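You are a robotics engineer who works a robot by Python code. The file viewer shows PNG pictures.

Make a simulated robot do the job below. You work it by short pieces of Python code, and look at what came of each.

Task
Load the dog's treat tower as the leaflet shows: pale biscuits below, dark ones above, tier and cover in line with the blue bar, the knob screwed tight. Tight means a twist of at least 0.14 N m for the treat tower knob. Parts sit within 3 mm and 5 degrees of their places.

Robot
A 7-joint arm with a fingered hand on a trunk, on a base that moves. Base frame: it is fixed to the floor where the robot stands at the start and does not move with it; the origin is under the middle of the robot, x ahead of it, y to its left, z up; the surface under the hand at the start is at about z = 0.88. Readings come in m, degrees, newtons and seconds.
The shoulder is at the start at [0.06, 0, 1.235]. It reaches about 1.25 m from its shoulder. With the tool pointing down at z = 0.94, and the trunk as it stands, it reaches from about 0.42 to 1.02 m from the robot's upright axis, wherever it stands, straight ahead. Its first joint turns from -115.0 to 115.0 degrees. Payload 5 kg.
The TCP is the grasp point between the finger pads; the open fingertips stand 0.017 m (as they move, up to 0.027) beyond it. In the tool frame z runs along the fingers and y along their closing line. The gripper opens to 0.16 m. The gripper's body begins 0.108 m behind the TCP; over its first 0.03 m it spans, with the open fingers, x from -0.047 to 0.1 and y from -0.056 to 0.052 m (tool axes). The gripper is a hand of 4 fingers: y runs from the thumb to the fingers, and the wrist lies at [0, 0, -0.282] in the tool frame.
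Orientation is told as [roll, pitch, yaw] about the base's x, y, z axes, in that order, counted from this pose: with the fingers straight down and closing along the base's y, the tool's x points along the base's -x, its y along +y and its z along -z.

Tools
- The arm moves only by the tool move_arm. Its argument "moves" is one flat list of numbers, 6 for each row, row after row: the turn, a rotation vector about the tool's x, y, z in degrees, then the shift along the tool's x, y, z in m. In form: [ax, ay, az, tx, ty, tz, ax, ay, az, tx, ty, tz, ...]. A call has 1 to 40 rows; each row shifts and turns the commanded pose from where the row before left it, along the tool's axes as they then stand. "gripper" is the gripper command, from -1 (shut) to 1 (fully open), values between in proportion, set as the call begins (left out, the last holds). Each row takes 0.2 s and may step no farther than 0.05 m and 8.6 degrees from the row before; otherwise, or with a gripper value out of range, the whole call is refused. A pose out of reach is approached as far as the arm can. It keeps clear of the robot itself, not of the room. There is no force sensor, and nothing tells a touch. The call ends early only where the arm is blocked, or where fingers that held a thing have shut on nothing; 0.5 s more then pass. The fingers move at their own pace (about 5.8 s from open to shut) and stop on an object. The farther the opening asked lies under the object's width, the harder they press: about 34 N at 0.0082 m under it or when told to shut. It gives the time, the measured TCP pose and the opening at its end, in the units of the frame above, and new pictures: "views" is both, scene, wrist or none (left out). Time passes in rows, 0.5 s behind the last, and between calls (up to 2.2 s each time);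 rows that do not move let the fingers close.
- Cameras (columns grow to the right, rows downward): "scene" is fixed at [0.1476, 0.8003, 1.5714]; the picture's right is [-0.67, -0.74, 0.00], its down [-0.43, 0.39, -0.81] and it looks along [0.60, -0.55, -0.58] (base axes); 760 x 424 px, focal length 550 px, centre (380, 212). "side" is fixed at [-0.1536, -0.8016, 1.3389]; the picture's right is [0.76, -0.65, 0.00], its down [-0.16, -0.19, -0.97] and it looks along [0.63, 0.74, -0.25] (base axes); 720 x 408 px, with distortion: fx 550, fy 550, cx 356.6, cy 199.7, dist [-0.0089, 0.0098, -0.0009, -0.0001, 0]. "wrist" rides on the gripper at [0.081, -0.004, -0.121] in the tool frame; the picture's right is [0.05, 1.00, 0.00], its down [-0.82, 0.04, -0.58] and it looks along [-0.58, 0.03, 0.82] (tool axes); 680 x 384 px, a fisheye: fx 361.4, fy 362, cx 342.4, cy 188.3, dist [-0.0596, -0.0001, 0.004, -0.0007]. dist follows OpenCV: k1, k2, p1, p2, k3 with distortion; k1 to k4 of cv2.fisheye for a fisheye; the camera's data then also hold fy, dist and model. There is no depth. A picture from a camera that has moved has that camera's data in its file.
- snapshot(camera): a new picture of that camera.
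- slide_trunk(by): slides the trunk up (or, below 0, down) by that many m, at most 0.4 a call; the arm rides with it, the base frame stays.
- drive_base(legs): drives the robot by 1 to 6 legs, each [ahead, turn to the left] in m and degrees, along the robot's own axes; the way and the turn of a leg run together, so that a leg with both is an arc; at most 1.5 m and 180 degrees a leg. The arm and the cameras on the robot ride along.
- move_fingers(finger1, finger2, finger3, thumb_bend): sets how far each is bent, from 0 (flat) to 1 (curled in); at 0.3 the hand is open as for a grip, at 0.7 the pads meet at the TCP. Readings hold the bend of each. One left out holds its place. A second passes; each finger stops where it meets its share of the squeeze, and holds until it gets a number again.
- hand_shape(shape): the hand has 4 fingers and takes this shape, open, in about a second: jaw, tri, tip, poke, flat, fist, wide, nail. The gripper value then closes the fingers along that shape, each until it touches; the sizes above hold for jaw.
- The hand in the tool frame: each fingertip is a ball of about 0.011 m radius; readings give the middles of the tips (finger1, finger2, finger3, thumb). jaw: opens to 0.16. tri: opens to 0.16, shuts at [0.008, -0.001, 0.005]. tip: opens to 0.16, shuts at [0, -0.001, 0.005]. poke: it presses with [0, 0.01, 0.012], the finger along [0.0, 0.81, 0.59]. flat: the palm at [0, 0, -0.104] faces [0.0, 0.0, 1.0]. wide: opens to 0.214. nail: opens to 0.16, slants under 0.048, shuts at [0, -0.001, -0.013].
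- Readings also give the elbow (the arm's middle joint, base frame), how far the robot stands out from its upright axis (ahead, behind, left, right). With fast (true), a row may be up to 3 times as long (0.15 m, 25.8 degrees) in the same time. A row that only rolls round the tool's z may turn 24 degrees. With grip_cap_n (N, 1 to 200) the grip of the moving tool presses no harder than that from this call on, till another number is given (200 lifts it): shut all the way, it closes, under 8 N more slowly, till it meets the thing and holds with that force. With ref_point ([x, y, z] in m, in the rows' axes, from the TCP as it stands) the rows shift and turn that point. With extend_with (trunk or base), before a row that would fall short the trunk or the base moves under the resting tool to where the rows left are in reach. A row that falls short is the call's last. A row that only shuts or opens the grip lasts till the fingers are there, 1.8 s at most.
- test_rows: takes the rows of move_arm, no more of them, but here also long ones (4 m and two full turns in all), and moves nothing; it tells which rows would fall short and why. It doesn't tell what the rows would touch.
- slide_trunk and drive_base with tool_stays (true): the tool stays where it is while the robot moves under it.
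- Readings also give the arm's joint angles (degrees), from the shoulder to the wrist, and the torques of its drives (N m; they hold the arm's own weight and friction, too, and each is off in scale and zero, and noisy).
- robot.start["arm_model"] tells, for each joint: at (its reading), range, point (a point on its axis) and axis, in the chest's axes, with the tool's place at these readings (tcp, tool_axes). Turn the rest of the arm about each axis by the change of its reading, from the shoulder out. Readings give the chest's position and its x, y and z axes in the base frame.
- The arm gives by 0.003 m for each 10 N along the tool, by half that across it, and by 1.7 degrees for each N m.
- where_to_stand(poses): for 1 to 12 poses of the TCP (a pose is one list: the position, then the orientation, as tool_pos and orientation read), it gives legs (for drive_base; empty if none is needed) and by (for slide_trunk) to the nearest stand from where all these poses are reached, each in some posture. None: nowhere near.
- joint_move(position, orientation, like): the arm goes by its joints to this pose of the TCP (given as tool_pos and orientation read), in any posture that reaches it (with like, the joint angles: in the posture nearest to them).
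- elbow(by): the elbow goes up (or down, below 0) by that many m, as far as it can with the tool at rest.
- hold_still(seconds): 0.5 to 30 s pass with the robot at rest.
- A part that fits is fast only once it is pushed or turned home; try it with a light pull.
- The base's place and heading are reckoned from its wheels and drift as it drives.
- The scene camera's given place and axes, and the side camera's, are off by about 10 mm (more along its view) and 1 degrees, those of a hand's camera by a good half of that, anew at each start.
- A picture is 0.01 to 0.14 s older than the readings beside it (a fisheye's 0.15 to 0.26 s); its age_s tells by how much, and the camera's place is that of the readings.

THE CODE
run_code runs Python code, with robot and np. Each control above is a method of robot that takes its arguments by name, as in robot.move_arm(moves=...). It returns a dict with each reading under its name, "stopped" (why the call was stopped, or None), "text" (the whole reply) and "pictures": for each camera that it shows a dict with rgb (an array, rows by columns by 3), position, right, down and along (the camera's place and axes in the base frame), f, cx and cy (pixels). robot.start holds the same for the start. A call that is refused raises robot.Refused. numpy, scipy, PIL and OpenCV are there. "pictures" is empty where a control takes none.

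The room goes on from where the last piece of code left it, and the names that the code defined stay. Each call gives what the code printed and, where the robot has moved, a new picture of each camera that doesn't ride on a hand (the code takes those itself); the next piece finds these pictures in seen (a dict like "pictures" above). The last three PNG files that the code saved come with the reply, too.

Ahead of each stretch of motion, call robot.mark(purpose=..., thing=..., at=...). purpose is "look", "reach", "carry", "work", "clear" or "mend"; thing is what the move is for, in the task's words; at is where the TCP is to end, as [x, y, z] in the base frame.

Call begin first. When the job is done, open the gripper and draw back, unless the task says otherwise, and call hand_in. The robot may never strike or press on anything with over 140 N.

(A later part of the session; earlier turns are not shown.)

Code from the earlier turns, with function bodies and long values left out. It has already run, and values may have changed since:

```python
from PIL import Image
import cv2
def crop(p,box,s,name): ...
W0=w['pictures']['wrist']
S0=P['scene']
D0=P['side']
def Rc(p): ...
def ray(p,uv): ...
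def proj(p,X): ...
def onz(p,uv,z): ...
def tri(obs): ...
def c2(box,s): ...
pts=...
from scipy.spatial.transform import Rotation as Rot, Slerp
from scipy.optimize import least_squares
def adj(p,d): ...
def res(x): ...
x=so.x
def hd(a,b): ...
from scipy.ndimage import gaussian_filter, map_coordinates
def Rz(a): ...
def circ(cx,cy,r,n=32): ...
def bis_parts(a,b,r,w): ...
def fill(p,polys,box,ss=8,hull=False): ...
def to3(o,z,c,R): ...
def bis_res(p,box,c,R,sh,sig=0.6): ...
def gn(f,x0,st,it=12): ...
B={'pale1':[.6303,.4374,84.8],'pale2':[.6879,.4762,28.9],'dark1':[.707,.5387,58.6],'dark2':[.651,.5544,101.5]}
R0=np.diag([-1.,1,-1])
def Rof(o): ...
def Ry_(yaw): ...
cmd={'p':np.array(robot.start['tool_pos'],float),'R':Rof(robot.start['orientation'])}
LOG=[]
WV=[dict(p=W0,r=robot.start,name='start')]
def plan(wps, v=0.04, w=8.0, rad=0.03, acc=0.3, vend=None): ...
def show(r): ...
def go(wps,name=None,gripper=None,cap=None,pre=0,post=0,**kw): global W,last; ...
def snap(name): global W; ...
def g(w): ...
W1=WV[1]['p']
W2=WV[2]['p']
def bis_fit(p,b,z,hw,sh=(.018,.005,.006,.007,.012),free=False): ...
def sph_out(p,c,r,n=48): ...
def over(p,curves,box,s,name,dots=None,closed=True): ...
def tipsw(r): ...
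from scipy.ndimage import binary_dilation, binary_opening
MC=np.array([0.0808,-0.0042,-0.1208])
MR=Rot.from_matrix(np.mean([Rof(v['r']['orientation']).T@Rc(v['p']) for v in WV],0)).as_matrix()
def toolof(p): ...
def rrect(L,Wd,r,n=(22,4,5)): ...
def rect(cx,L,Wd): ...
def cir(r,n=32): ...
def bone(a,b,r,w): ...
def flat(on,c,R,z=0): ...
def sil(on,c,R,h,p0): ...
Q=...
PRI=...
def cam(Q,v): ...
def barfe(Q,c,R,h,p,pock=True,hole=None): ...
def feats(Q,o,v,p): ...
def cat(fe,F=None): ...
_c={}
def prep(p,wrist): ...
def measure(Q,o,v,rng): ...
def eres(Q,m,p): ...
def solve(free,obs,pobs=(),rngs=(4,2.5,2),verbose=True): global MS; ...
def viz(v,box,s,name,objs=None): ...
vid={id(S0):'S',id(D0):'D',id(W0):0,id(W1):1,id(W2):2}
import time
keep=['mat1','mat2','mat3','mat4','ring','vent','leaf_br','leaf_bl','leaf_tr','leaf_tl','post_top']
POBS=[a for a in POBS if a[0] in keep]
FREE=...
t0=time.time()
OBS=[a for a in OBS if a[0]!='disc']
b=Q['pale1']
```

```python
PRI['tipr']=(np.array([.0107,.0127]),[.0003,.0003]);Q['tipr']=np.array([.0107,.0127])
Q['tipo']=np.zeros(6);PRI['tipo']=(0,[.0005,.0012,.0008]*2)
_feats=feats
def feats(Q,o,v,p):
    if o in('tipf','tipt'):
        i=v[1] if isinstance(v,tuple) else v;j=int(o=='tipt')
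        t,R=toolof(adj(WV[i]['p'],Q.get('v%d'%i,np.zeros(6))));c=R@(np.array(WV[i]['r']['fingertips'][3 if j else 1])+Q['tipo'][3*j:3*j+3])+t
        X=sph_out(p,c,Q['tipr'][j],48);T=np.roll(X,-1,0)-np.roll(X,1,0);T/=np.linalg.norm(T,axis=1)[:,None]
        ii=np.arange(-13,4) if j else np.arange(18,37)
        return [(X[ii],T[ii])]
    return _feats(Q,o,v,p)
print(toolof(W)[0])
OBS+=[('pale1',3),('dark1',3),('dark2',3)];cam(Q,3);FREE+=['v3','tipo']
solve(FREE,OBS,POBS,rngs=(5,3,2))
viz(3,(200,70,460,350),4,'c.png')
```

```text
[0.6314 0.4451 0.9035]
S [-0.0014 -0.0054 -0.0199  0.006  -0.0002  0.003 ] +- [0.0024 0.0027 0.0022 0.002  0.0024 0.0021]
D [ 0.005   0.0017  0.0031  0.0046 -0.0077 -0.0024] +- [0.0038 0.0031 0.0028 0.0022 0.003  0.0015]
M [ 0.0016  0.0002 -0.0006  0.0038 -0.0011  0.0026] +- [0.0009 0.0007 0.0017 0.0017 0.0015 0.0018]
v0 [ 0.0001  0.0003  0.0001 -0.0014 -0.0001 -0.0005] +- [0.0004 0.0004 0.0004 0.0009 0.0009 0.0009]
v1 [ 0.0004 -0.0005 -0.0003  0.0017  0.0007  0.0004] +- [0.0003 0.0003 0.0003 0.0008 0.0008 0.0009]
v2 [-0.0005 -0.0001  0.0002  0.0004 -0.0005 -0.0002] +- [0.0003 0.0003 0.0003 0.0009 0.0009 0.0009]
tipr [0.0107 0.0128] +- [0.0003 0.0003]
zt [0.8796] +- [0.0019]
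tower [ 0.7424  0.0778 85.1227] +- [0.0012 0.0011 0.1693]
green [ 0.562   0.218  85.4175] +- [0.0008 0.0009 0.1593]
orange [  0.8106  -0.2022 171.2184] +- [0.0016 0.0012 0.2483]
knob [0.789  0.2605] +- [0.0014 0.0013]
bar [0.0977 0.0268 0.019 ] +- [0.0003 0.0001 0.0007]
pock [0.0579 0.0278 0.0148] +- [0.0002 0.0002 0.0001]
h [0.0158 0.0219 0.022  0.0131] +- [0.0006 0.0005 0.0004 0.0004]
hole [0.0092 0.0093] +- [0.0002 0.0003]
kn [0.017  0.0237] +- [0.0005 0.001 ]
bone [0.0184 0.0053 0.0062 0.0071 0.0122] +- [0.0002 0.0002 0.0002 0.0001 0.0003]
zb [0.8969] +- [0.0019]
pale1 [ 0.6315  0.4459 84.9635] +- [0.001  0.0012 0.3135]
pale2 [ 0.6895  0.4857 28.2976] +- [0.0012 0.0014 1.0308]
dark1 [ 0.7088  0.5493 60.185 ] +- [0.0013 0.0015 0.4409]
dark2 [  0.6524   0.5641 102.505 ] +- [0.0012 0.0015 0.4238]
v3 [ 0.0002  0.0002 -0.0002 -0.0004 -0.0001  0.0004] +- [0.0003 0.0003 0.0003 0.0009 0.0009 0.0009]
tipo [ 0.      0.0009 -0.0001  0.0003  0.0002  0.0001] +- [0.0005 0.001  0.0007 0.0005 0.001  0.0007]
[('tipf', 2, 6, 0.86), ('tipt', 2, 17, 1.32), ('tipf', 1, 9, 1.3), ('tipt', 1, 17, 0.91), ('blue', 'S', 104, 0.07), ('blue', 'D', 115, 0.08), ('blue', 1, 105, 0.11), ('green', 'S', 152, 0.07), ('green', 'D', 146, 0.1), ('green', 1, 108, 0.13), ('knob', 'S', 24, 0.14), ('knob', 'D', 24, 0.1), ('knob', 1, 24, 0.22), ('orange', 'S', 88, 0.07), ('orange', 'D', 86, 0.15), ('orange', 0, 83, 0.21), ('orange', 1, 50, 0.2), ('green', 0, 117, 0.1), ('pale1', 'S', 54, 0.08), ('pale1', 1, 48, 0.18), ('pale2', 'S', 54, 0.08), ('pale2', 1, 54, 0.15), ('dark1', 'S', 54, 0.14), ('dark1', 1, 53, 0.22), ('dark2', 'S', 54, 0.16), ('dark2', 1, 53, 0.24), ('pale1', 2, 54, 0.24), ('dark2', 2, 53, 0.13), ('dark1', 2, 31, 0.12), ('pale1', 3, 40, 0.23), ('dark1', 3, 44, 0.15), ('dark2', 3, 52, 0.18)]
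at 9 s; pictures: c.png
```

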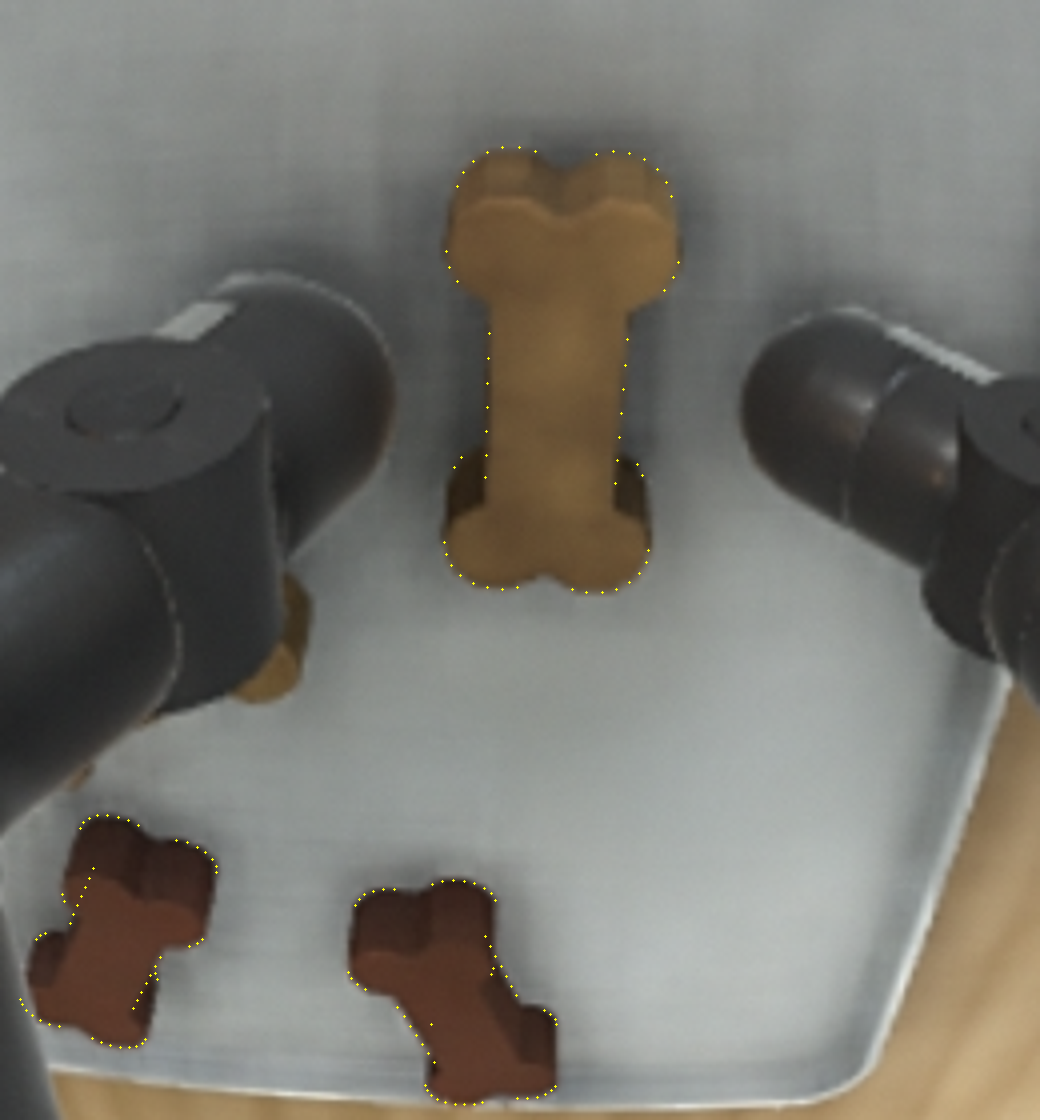

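```python
b=Q['pale1']
r=go([([0.6311,0.4455,0.9006],b[2])],gripper=-1,cap=8,post=6,name='pale1_grip')
```

```text
7 rows
t 10.6 stop None pos [0.6325, 0.4443, 0.9028] ori [-0.3, -0.1, 85.2] w 0.0101 | cmd [0.6311 0.4455 0.9006] [ 0.    0.   84.96]
  tips [[0.0296, 0.1131, -0.0055], [0.0004, 0.0137, 0.0054], [-0.0306, 0.114, -0.0059], [-0.0001, -0.0189, 0.0044]] 
  q [-13.2, 56.4, 36.6, 92.9, -44.1, 45.7, -105.7] tau [0.12, -30.73, 6.72, -8.63, 0.67, 0.42, 0.07]
at 11 s; pictures: scene, side, w.png
```

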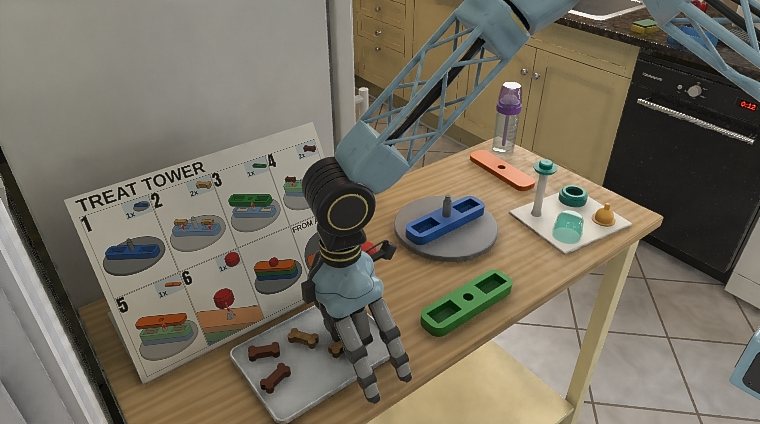

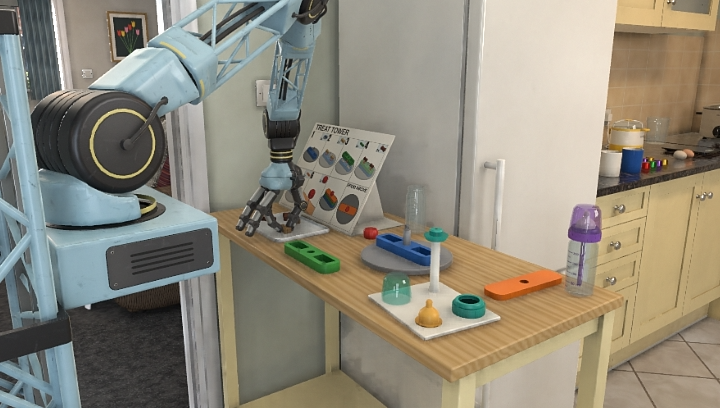

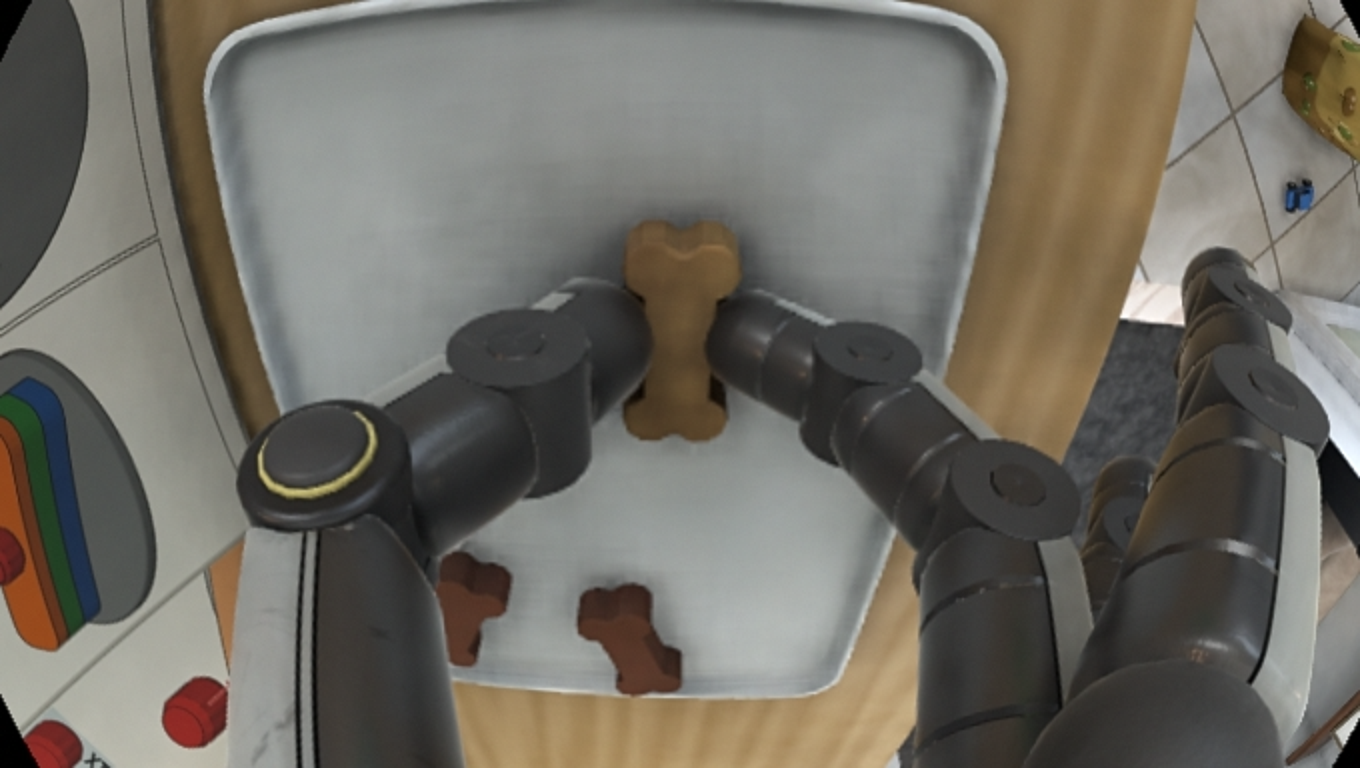

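```python
def pocket(s): t=Q['tower'];return t[:2]+s*Q['pock'][0]*Rz(t[2])[:2,0]
pk=pocket(1);ty=Q['tower'][2]
robot.mark(purpose='carry',thing='first pale biscuit',at=[pk[0],pk[1],0.935])
r=go([([0.6311,0.4455,0.965],ty),([pk[0]-.002,pk[1]+.01,0.985],ty),([pk[0]-.0015,pk[1],0.955],ty)],name='pale1_hover',acc=0.2)
```

```text
16 rows
t 14.3 stop None pos [0.746, 0.1348, 0.956] ori [0.1, 0.0, 85.2] w 0.0102 | cmd [0.7458 0.1355 0.955 ] [ 0.    0.   85.12]
  tips [[0.0304, 0.0951, 0.0041], [0.0004, 0.0137, 0.0054], [-0.0296, 0.0949, 0.0035], [-0.0001, -0.0189, 0.0044]] 
  q [16.6, 50.9, 39.8, 97.5, -42.1, 47.6, -132.7] tau [-0.3, -31.92, 6.8, -11.21, 0.21, 0.45, 0.04]
at 14 s; pictures: scene, side, w.png
```

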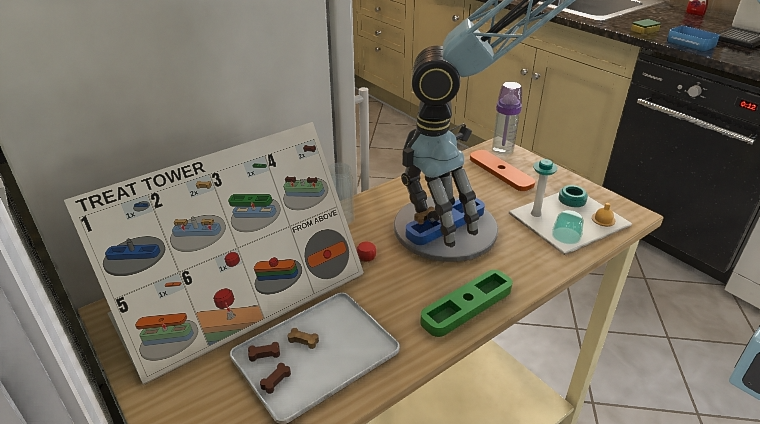

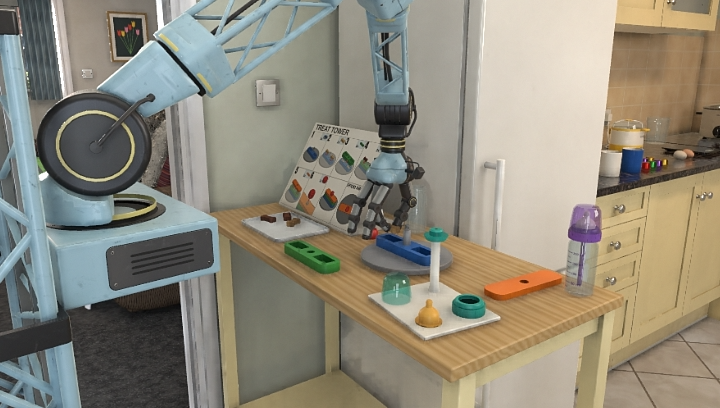

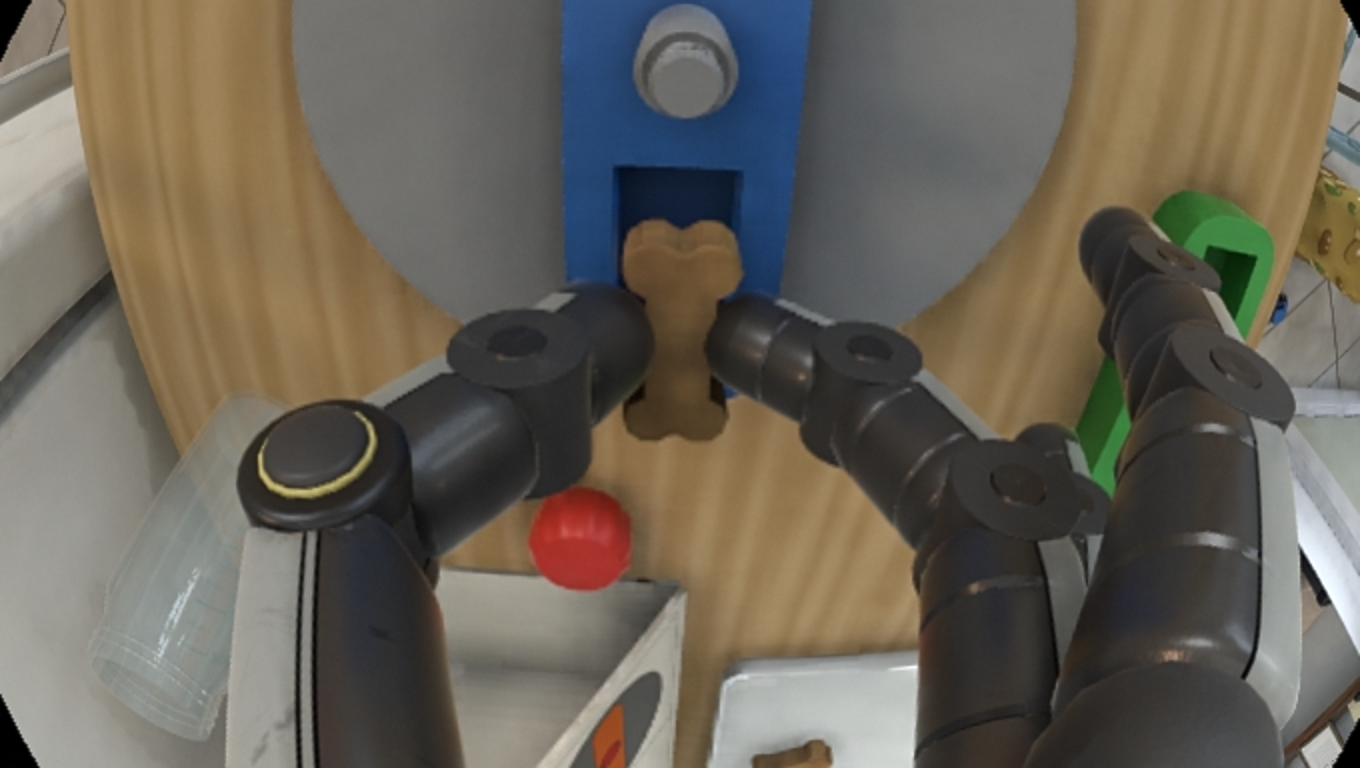

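```python
def vt(Q,i): return toolof(adj(WV[i]['p'],Q.get('v%d'%i,np.zeros(6))))
def heldpose(Q,k,i):
    t,R=vt(Q,i);h=Q[k];return t+R@h[:3],R@R0@Rot.from_euler('xyz',h[3:],degrees=True).as_matrix()
def held_b(k):
    def f(Q,v,p):
        c,R=heldpose(Q,k,v[1] if isinstance(v,tuple) else v);return [sil(bone(*Q['bone'][:4]),c,R,Q['bone'][4],p['position'])]
    return f
Q['post']=np.array([.008,.035,.0055,.046])
def post(Q,v,p):
    z=Q['zt'][0]+Q['h'][0]+Q['h'][1];a=Q['post']
    return [flat(cir(a[0],24),np.r_[Q['tower'][:2],z+a[1]],np.eye(3)),flat(cir(a[2],20),np.r_[Q['tower'][:2],z+a[3]],np.eye(3))]
Q['hp1']=np.array([0,-.0015,.0055,0,0,0]);PRI['hp1']=(Q['hp1'].copy(),[.002,.002,.001,2,2,2])
PRI['tipr']=(np.array([.0102,.0123]),[.0003,.0003]);Q['tipr']=np.array([.0102,.0123])
PRI['zb']=(.898,[.0008])
OBS+=[('blue',5),('knob',5),(held_b('hp1'),5)];cam(Q,5);FREE+=['v5','hp1']
solve(FREE,OBS,POBS,rngs=(4,2.5,2))
print(heldpose(Q,'hp1',5)[0],pocket(1),vt(Q,5)[0])
viz(5,(240,0,440,300),4.5,'c.png',['blue','knob',held_b('hp1'),post,'tipf','tipt'])
viz('S',(425,185,470,230),20,'a.png',[post]);viz('D',(385,215,430,260),20,'b.png',[post])
```

```text
S [-0.0031 -0.0075 -0.0206  0.0055  0.0017  0.0042] +- [0.0022 0.0023 0.002  0.002  0.0021 0.0019]
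D [ 0.004   0.0012  0.0015  0.0048 -0.0062 -0.0016] +- [0.0037 0.0029 0.0026 0.0021 0.0028 0.0015]
M [ 0.0005  0.0005 -0.0017  0.0043 -0.0018  0.0046] +- [0.0006 0.0006 0.0008 0.0016 0.0013 0.0014]
v0 [ 0.0001  0.0003  0.0001 -0.0013 -0.0001 -0.0007] +- [0.0004 0.0004 0.0004 0.0009 0.0009 0.0008]
v1 [ 0.0006 -0.0006 -0.0004  0.0016  0.0009  0.0007] +- [0.0003 0.0003 0.0003 0.0008 0.0008 0.0008]
v2 [-0.0005 -0.0002  0.0002  0.0004 -0.0005 -0.0002] +- [0.0003 0.0003 0.0003 0.0009 0.0009 0.0009]
tipr [0.0102 0.0124] +- [0.0003 0.0003]
zt [0.8804] +- [0.0008]
tower [ 0.7426  0.0766 85.0392] +- [0.0007 0.0007 0.1506]
green [ 0.5626  0.2173 85.2965] +- [0.0006 0.0006 0.1395]
orange [  0.8104  -0.2037 171.1352] +- [0.001  0.0009 0.2384]
knob [0.7901 0.2594] +- [0.0009 0.0008]
bar [0.0977 0.0268 0.019 ] +- [0.0003 0.0001 0.0007]
pock [0.0579 0.0278 0.0148] +- [0.0002 0.0002 0.0001]
h [0.0159 0.0219 0.0221 0.0131] +- [0.0006 0.0005 0.0004 0.0004]
hole [0.0092 0.0093] +- [0.0002 0.0003]
kn [0.0171 0.0235] +- [0.0004 0.0008]
bone [0.0185 0.0054 0.0062 0.0071 0.0121] +- [0.0001 0.0002 0.0002 0.0001 0.0003]
zb [0.8978] +- [0.0006]
pale1 [ 0.6326  0.4454 84.8509] +- [0.0007 0.0006 0.3007]
pale2 [ 0.6908  0.4851 28.1599] +- [0.0008 0.0008 1.0289]
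dark1 [ 0.7102  0.5487 60.0638] +- [0.0009 0.0009 0.4328]
dark2 [  0.6538   0.5636 102.3816] +- [0.0008 0.0009 0.4184]
v3 [ 0.0002  0.0001 -0.0002 -0.0003 -0.0001  0.0004] +- [0.0003 0.0003 0.0003 0.0009 0.0009 0.0009]
tipo [ 0.0003  0.0009  0.0004  0.0003 -0.0005  0.0001] +- [0.0004 0.0007 0.0007 0.0004 0.0007 0.0007]
v5 [-0.0003  0.0001  0.     -0.0001 -0.0002 -0.0002] +- [0.0003 0.0003 0.0004 0.0009 0.001  0.001 ]
hp1 [-0.001  -0.001   0.0047 -1.2446 -0.1869  0.0548] +- [0.0006 0.0006 0.0008 1.3014 1.2235 0.4625]
[('tipf', 2, 19, 0.1), ('tipt', 2, 17, 1.08), ('tipf', 1, 19, 0.54), ('tipt', 1, 16, 1.53), ('blue', 'S', 104, 0.08), ('blue', 'D', 114, 0.09), ('blue', 1, 106, 0.13), ('green', 'S', 152, 0.07), ('green', 'D', 147, 0.11), ('green', 1, 108, 0.12), ('knob', 'S', 24, 0.11), ('knob', 'D', 24, 0.09), ('knob', 1, 24, 0.19), ('orange', 'S', 88, 0.06), ('orange', 'D', 86, 0.17), ('orange', 0, 83, 0.22), ('orange', 1, 52, 0.18), ('green', 0, 117, 0.1), ('pale1', 'S', 54, 0.09), ('pale1', 1, 48, 0.17), ('pale2', 'S', 54, 0.09), ('pale2', 1, 54, 0.16), ('dark1', 'S', 54, 0.14), ('dark1', 1, 53, 0.22), ('dark2', 'S', 54, 0.17), ('dark2', 1, 53, 0.25), ('pale1', 2, 54, 0.24), ('dark2', 2, 53, 0.14), ('dark1', 2, 31, 0.12), ('pale1', 3, 40, 0.28), ('dark1', 3, 43, 0.14), ('dark2', 3, 52, 0.18), ('blue', 5, 18, 0.39), ('knob', 5, 20, 0.25), ('f', 5, 35, 0.21)]
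[0.7468 0.1359 0.9508] [0.7476 0.1343] [0.7457 0.135  0.9555]
at 14 s; pictures: c.png, a.png, b.png
```

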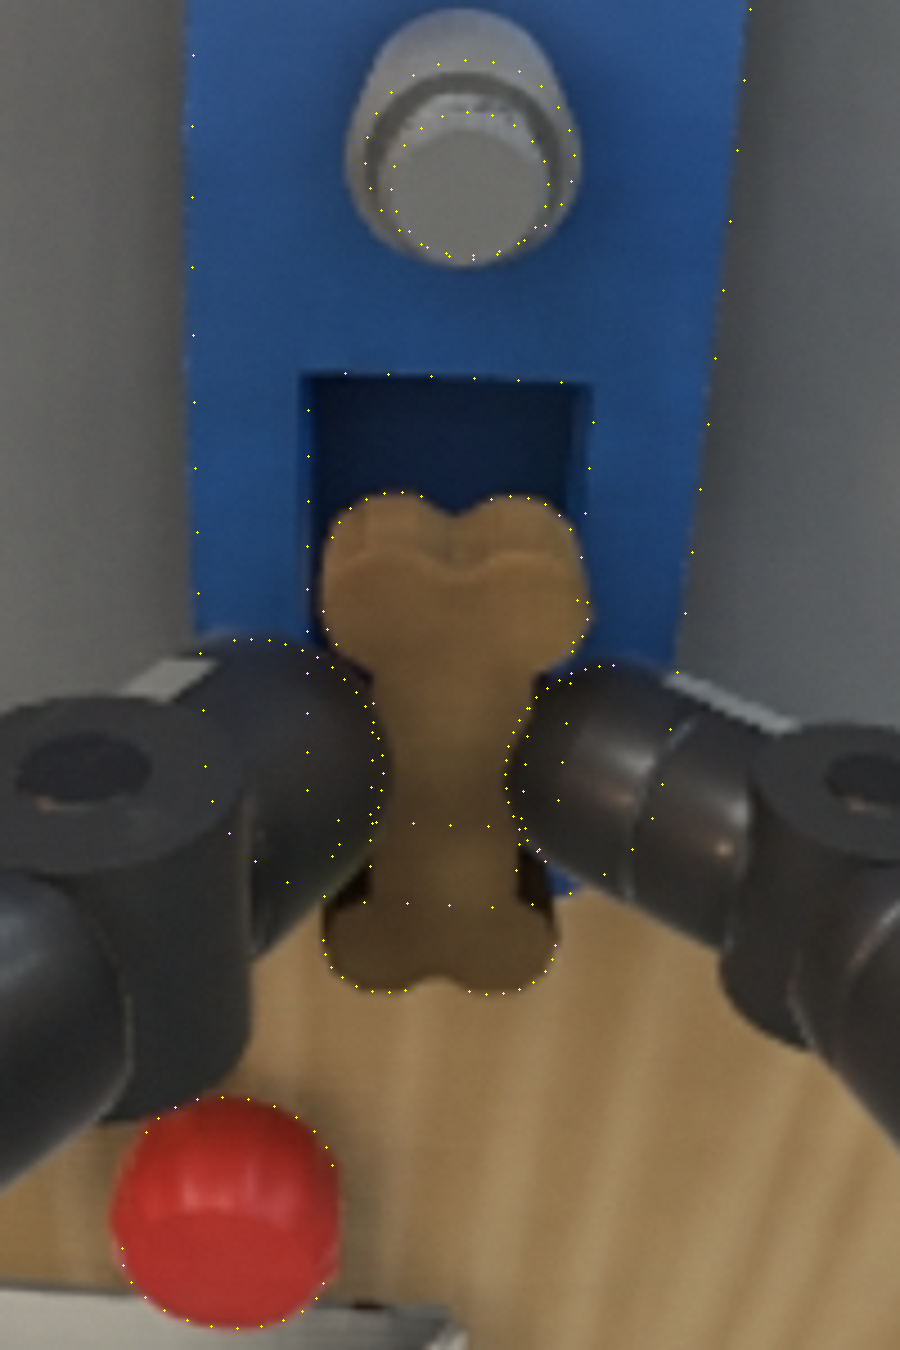

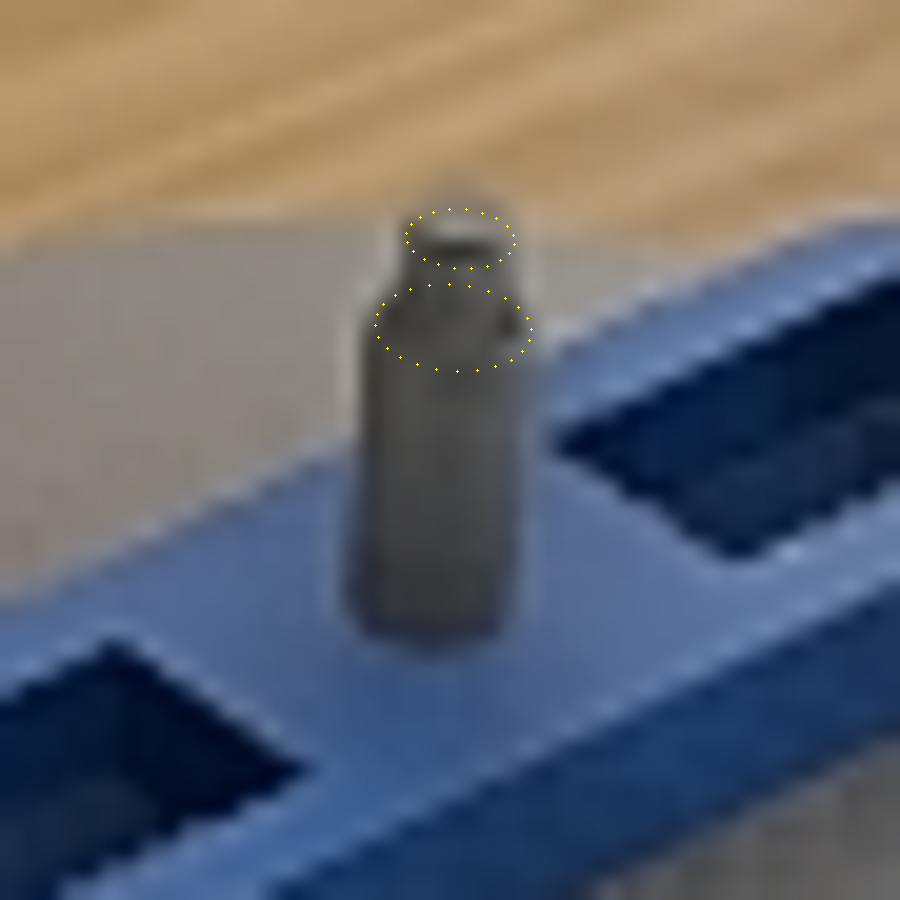

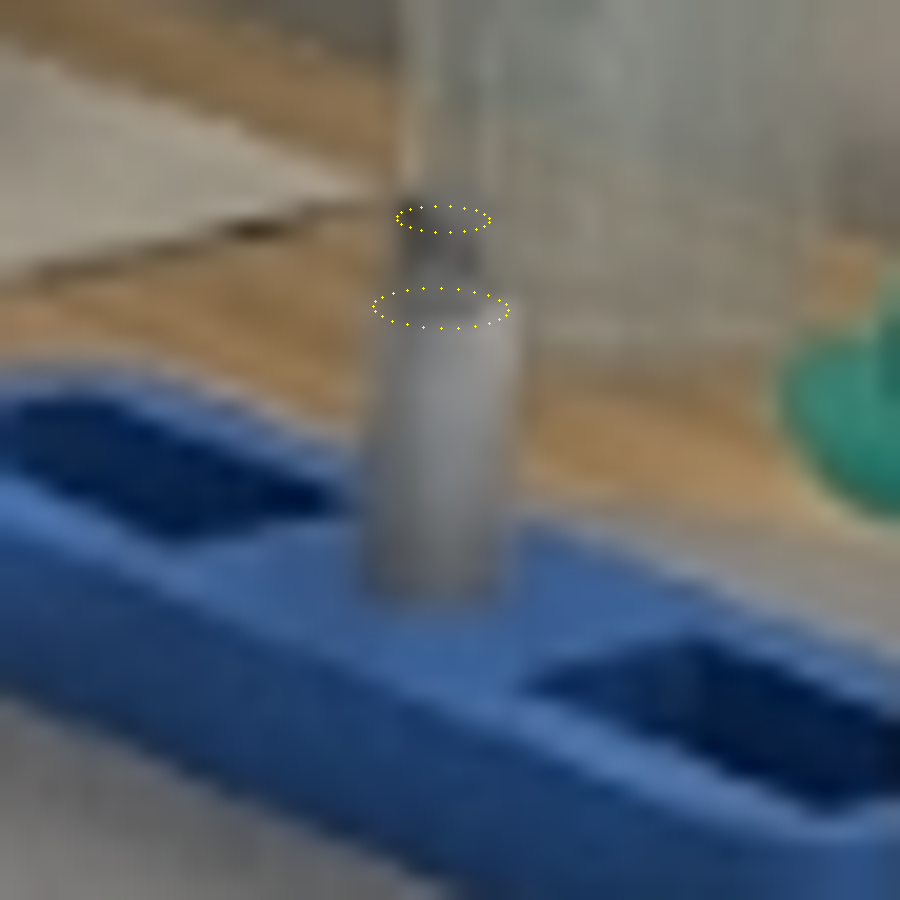

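```python
def prep(p,wrist):
    k=id(p['rgb'])
    if k not in _c:
        I=p['rgb'].astype(float);m=(I.max(2)<95)&(I.max(2)-I.min(2)<16)
        m=binary_dilation(binary_opening(m,iterations=5 if wrist else 2),iterations=4 if wrist else 2)
        if wrist:m[:134,:520]=False
        _c[k]=(gaussian_filter(I,(.5,.5,0)),m,p['rgb'])
    return _c[k][:2]
_c.clear()
_measure=measure;LIM={}
def measure(Q,o,v,rng):
    m=_measure(Q,o,v,rng)
    if (o,v) in LIM:m['ok']&=LIM[(o,v)](m['e'][:,0],m['e'][:,1])
    return m
hovlim=lambda x,y:(y<136)&~((y>106)&(x>309)&(x<375))
LIM[('blue',5)]=hovlim
solve(FREE,OBS,POBS,rngs=(3,2),verbose=False)
print({k:Q[k] for k in('M','tower','zt','h','hp1','v5','green','knob')})
print(heldpose(Q,'hp1',5)[0],pocket(1),vt(Q,5)[0])
Q['post']=np.array([.0085,.034,.0055,.047])
viz(5,(240,0,440,300),4.5,'c.png',['blue','knob',held_b('hp1'),post,'tipf','tipt'])
```

```text
{'M': array([ 0.0006,  0.0005, -0.0015,  0.0035, -0.0017,  0.004 ]), 'tower': array([ 0.743 ,  0.0768, 85.0377]), 'zt': array([0.8803]), 'h': array([0.016 , 0.0218, 0.022 , 0.0131]), 'hp1': array([-0.0012, -0.0009,  0.0047, -1.2385, -0.1143,  0.0922]), 'v5': array([-0.0001,  0.0001,  0.0001, -0.0002, -0.0002, -0.    ]), 'green': array([ 0.5628,  0.2175, 85.3283]), 'knob': array([0.7901, 0.2596])}
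[0.7466 0.1362 0.9507] [0.748  0.1346] [0.7456 0.135  0.9554]
at 14 s; pictures: c.png
```

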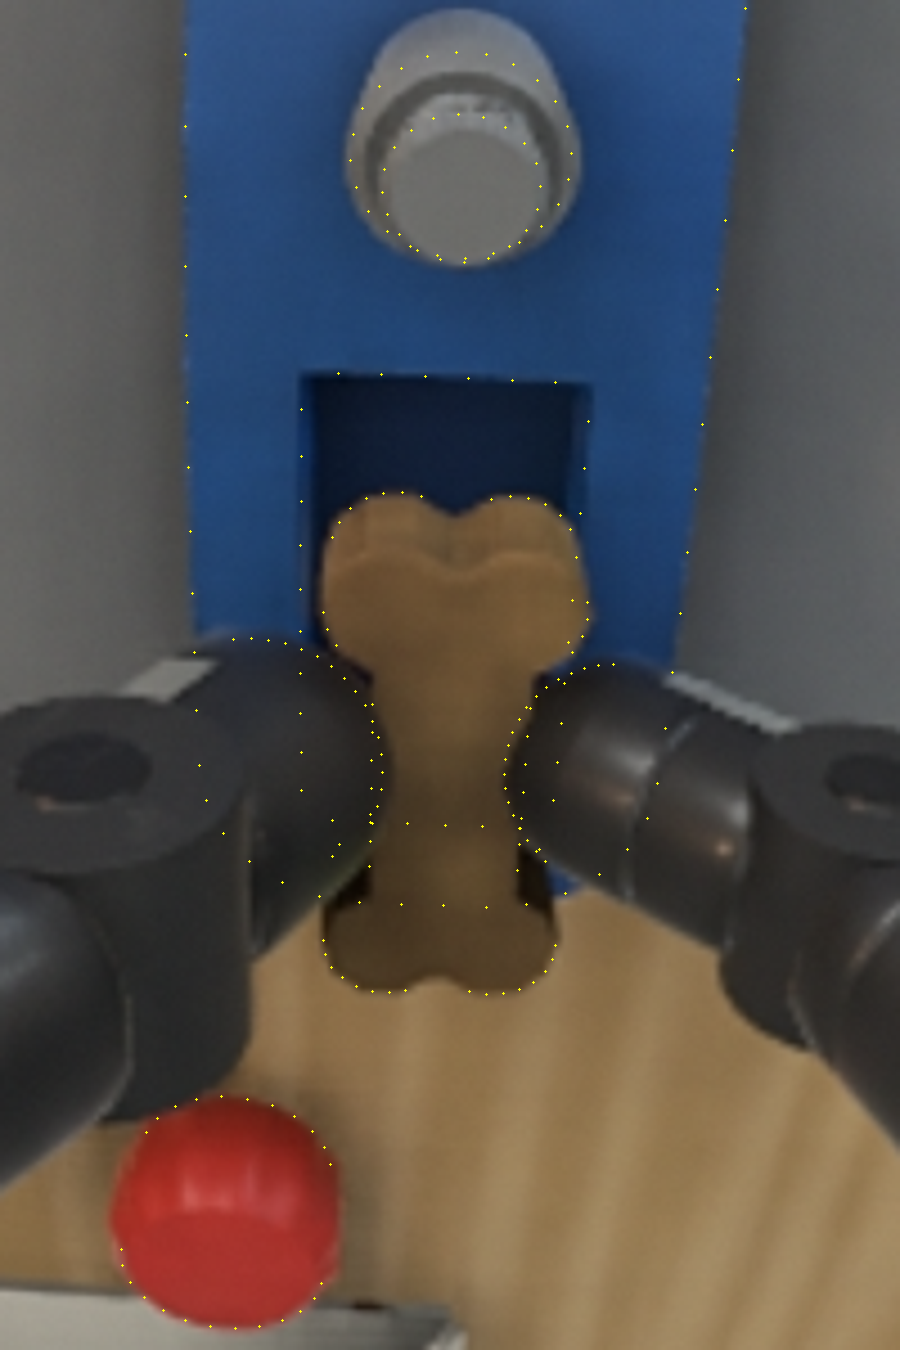

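```python
tg=cmd['p']+[.0012,-.0016,0];tg[2]=.9345
robot.mark(purpose='carry',thing='first pale biscuit',at=list(tg))
r=go([(tg,85.0)],v=0.015,name='pale1_low')
crop(W,(240,0,440,300),3,'a.png')
robot.mark(purpose='clear',thing='first pale biscuit',at=list(tg))
r=go([],gripper=g(0.034),post=1,name='pale1_rel')
```

```text
5 rows
t 15.6 stop None pos [0.7488, 0.1341, 0.9362] ori [-0.3, -0.2, 85.2] w 0.0106 | cmd [0.747  0.1339 0.9345] [ 0.  0. 85.]
  tips [[0.0304, 0.0951, 0.0041], [0.0004, 0.0137, 0.0054], [-0.0296, 0.0949, 0.0035], [-0.0001, -0.0184, 0.0036]] 
  q [15.9, 52.3, 38.7, 97.3, -43.2, 46.1, -132.1] tau [-0.5, -29.9, 5.45, -8.93, 0.17, 0.23, 0.13]
1 rows
t 17.9 stop None pos [0.7486, 0.1334, 0.9346] ori [0.0, -0.2, 85.1] w 0.0338 | cmd [0.747  0.1339 0.9345] [ 0.  0. 85.]
  tips [[0.0306, 0.1245, -0.0143], [0.0006, 0.0281, 0.0067], [-0.0304, 0.1247, -0.0147], [0.001, -0.0298, 0.0037]] 
  q [15.9, 52.5, 38.7, 97.2, -43.1, 46.3, -132.1] tau [0.89, -32.05, 6.7, -11.47, 0.12, 0.35, 0.11]
at 18 s; pictures: scene, side, a.png, w.png
```

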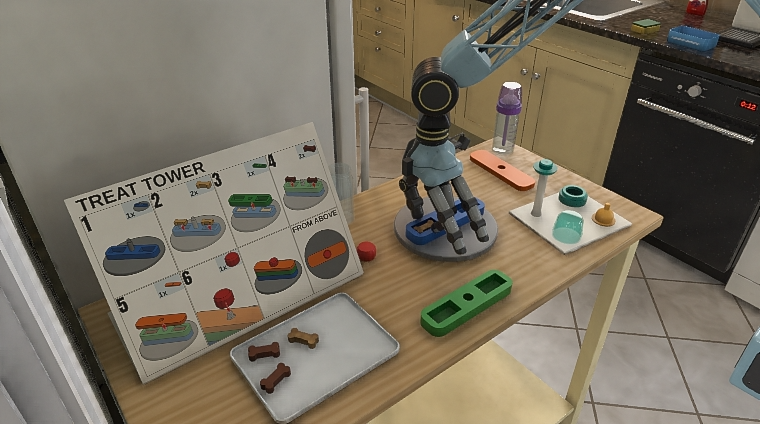

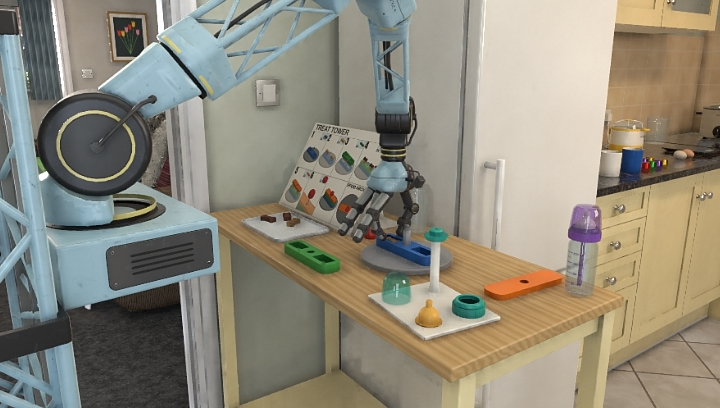

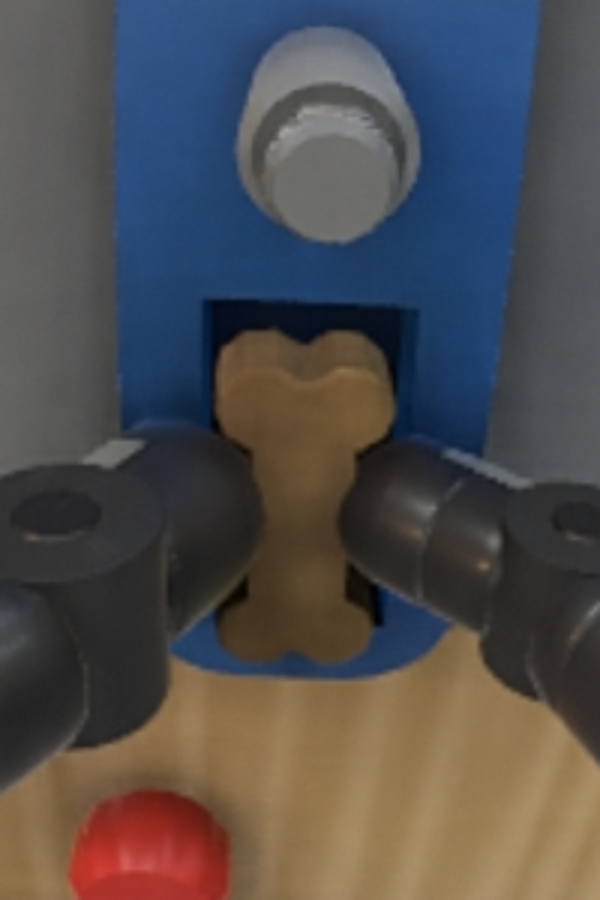

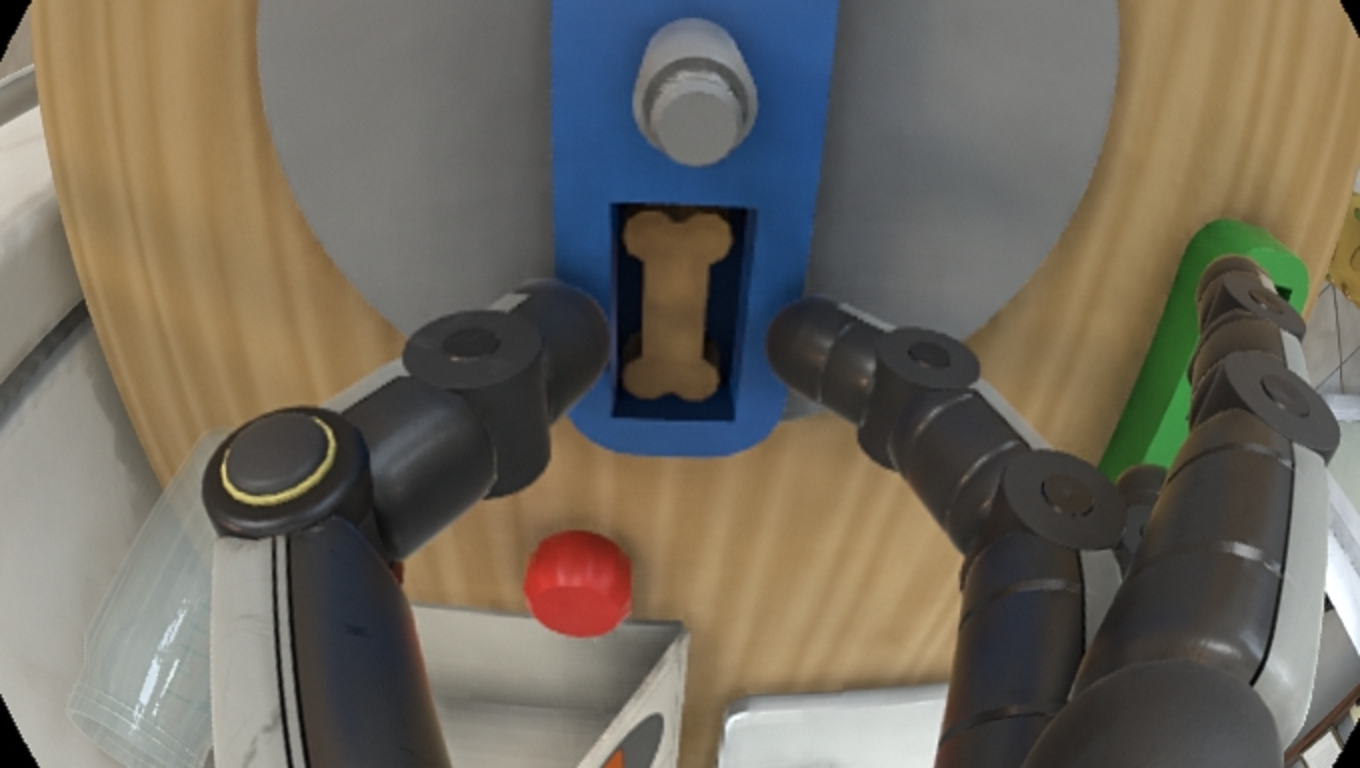

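```python
b=Q['pale2'];tg=np.r_[b[:2],0.9018]+Ry_(b[2])@[0,.001,0]+[-.0003,.0005,0]
robot.mark(purpose='reach',thing='second pale biscuit',at=list(tg))
p0=cmd['p']
r=go([([p0[0],p0[1],0.985],85),([tg[0],tg[1],0.975],b[2]),(tg,b[2])],name='pale2_down',vend=0.15)
i=len(WV)-1;cam(Q,i);print(i)
Q['tmp']=Q['pale2'].copy()
solve(['pale2'],[('pale2',i)],rngs=(5,3,2));t,R=vt(Q,i);print(R.T@(np.r_[Q['pale2'][:2],Q['zb']]-t),t)
```

```text
17 rows
t 21.4 stop None pos [0.691, 0.4877, 0.9018] ori [0.0, 0.3, 28.1] w 0.0345 | cmd [0.6901 0.4868 0.9018] [ 0.   0.  28.2]
  tips [[0.0298, 0.1254, -0.0147], [0.0005, 0.0272, 0.0063], [-0.0304, 0.1247, -0.0147], [0.001, -0.0298, 0.0037]] 
  q [-22.1, 59.3, 26.2, 78.3, -30.0, 49.5, -61.3] tau [2.01, -35.16, 3.99, -12.12, -0.16, 0.31, 0.06]
8
pale2 [ 0.6888  0.4859 27.3721] +- [0.0002 0.0001 0.492 ]
[('pale2', 8, 36, 0.47)]
[ 0.0022 -0.0002  0.0061] [0.6906 0.4871 0.9038]
at 21 s; pictures: scene, side, w.png
```

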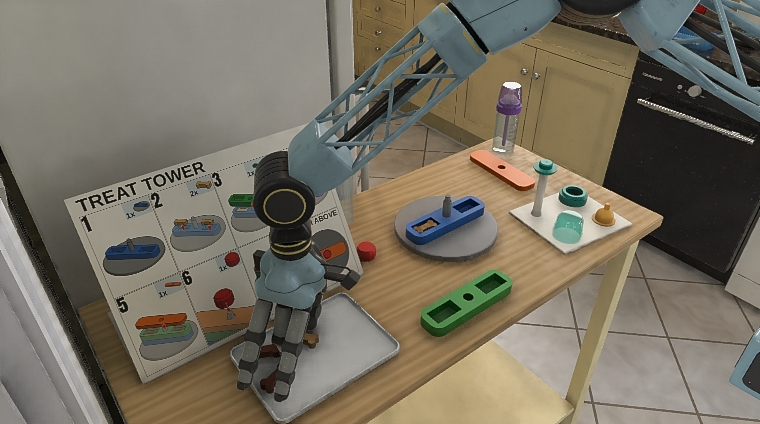

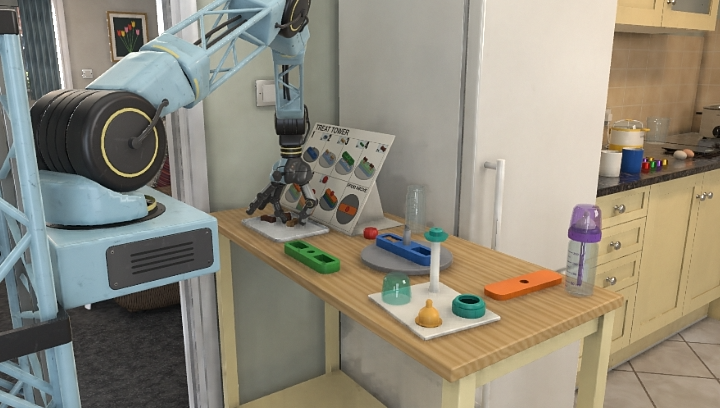

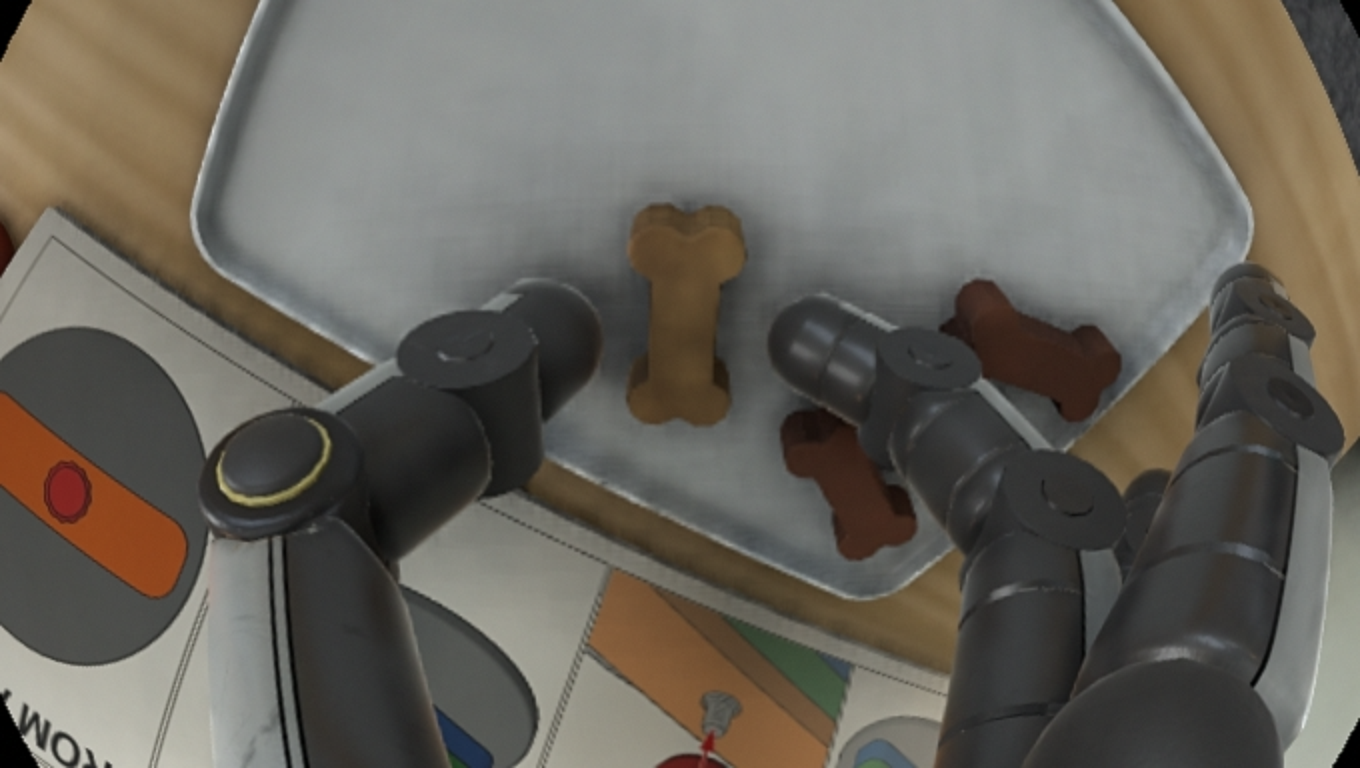

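```python
def grip_go(shift,wps,name,wait=6,cap=8,gripper=-1,dyaw=0,**kw):
    global last
    row=np.r_[0,0,-dyaw,shift];cmd['p']=cmd['p']+cmd['R']@np.array(shift);cmd['R']=cmd['R']@Rz(-dyaw)
    rows,p,R=plan(wps(cmd['p'],cmd['R']),**kw);rows=np.r_[[row],np.zeros((wait,6)),rows]
    r=robot.move_arm(moves=[float(v) for v in rows.ravel()],gripper=gripper,grip_cap_n=cap);cmd['p'],cmd['R']=p,R;last=r;LOG.append(r);print(len(rows));show(r)
    if r['stopped']:print(r['text'])
    snap(name);return r
pk=pocket(-1);ty=85.0
robot.mark(purpose='carry',thing='second pale biscuit',at=[pk[0],pk[1],0.936])
r=grip_go([.0015,.0005,.0003],lambda p,R:[([p[0],p[1],0.975],R),([pk[0]-.002,pk[1],1.012],ty),([pk[0]-.0015,pk[1],0.952],ty)],'pale2_hover',acc=0.2,dyaw=-.4)
i=len(WV)-1;cam(Q,i)
Q['hp2']=np.array([0,-.001,.005,0,0,0]);PRI['hp2']=(Q['hp2'].copy(),[.003,.002,.0007,2,2,3])
LIM[('blue',i)]=lambda x,y:hovlim(x,y)|((y>225)&(x>300)&(x<395))
tw=Q['tower'].copy()
solve(['hp2','tower'],[('blue',i),(held_b('hp2'),i)],rngs=(5,3,2))
print(heldpose(Q,'hp2',i)[0],pocket(-1),vt(Q,i)[0])
viz(i,(240,20,440,340),4,'c.png',['blue',held_b('hp2'),post])
```

```text
27
t 27.5 stop None pos [0.7361, 0.0172, 0.9511] ori [0.0, 0.1, 85.1] w 0.0145 | cmd [0.7365 0.0191 0.952 ] [ 0.  0. 85.]
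  tips [[0.0296, 0.0972, 0.0042], [-0.0006, 0.0137, 0.0056], [-0.03, 0.095, 0.0046], [-0.0002, -0.019, 0.0029]] 
  q [26.9, 49.4, 39.7, 101.4, -42.9, 45.5, -140.6] tau [1.2, -30.78, 6.39, -11.07, 0.03, 0.32, 0.17]
hp2 [-0.0001 -0.0012  0.0043  0.2199 -0.5747 -0.1988] +- [0.0003 0.0002 0.0006 1.3468 0.9794 0.479 ]
tower [ 0.7429  0.0763 85.6659] +- [0.0001 0.0001 0.1004]
[('blue', 9, 81, 0.34), ('f', 9, 36, 0.19)]
[0.7365 0.017  0.9469] [0.7385 0.0185] [0.7353 0.017  0.9513]
at 27 s; pictures: scene, side, w.png, c.png
```

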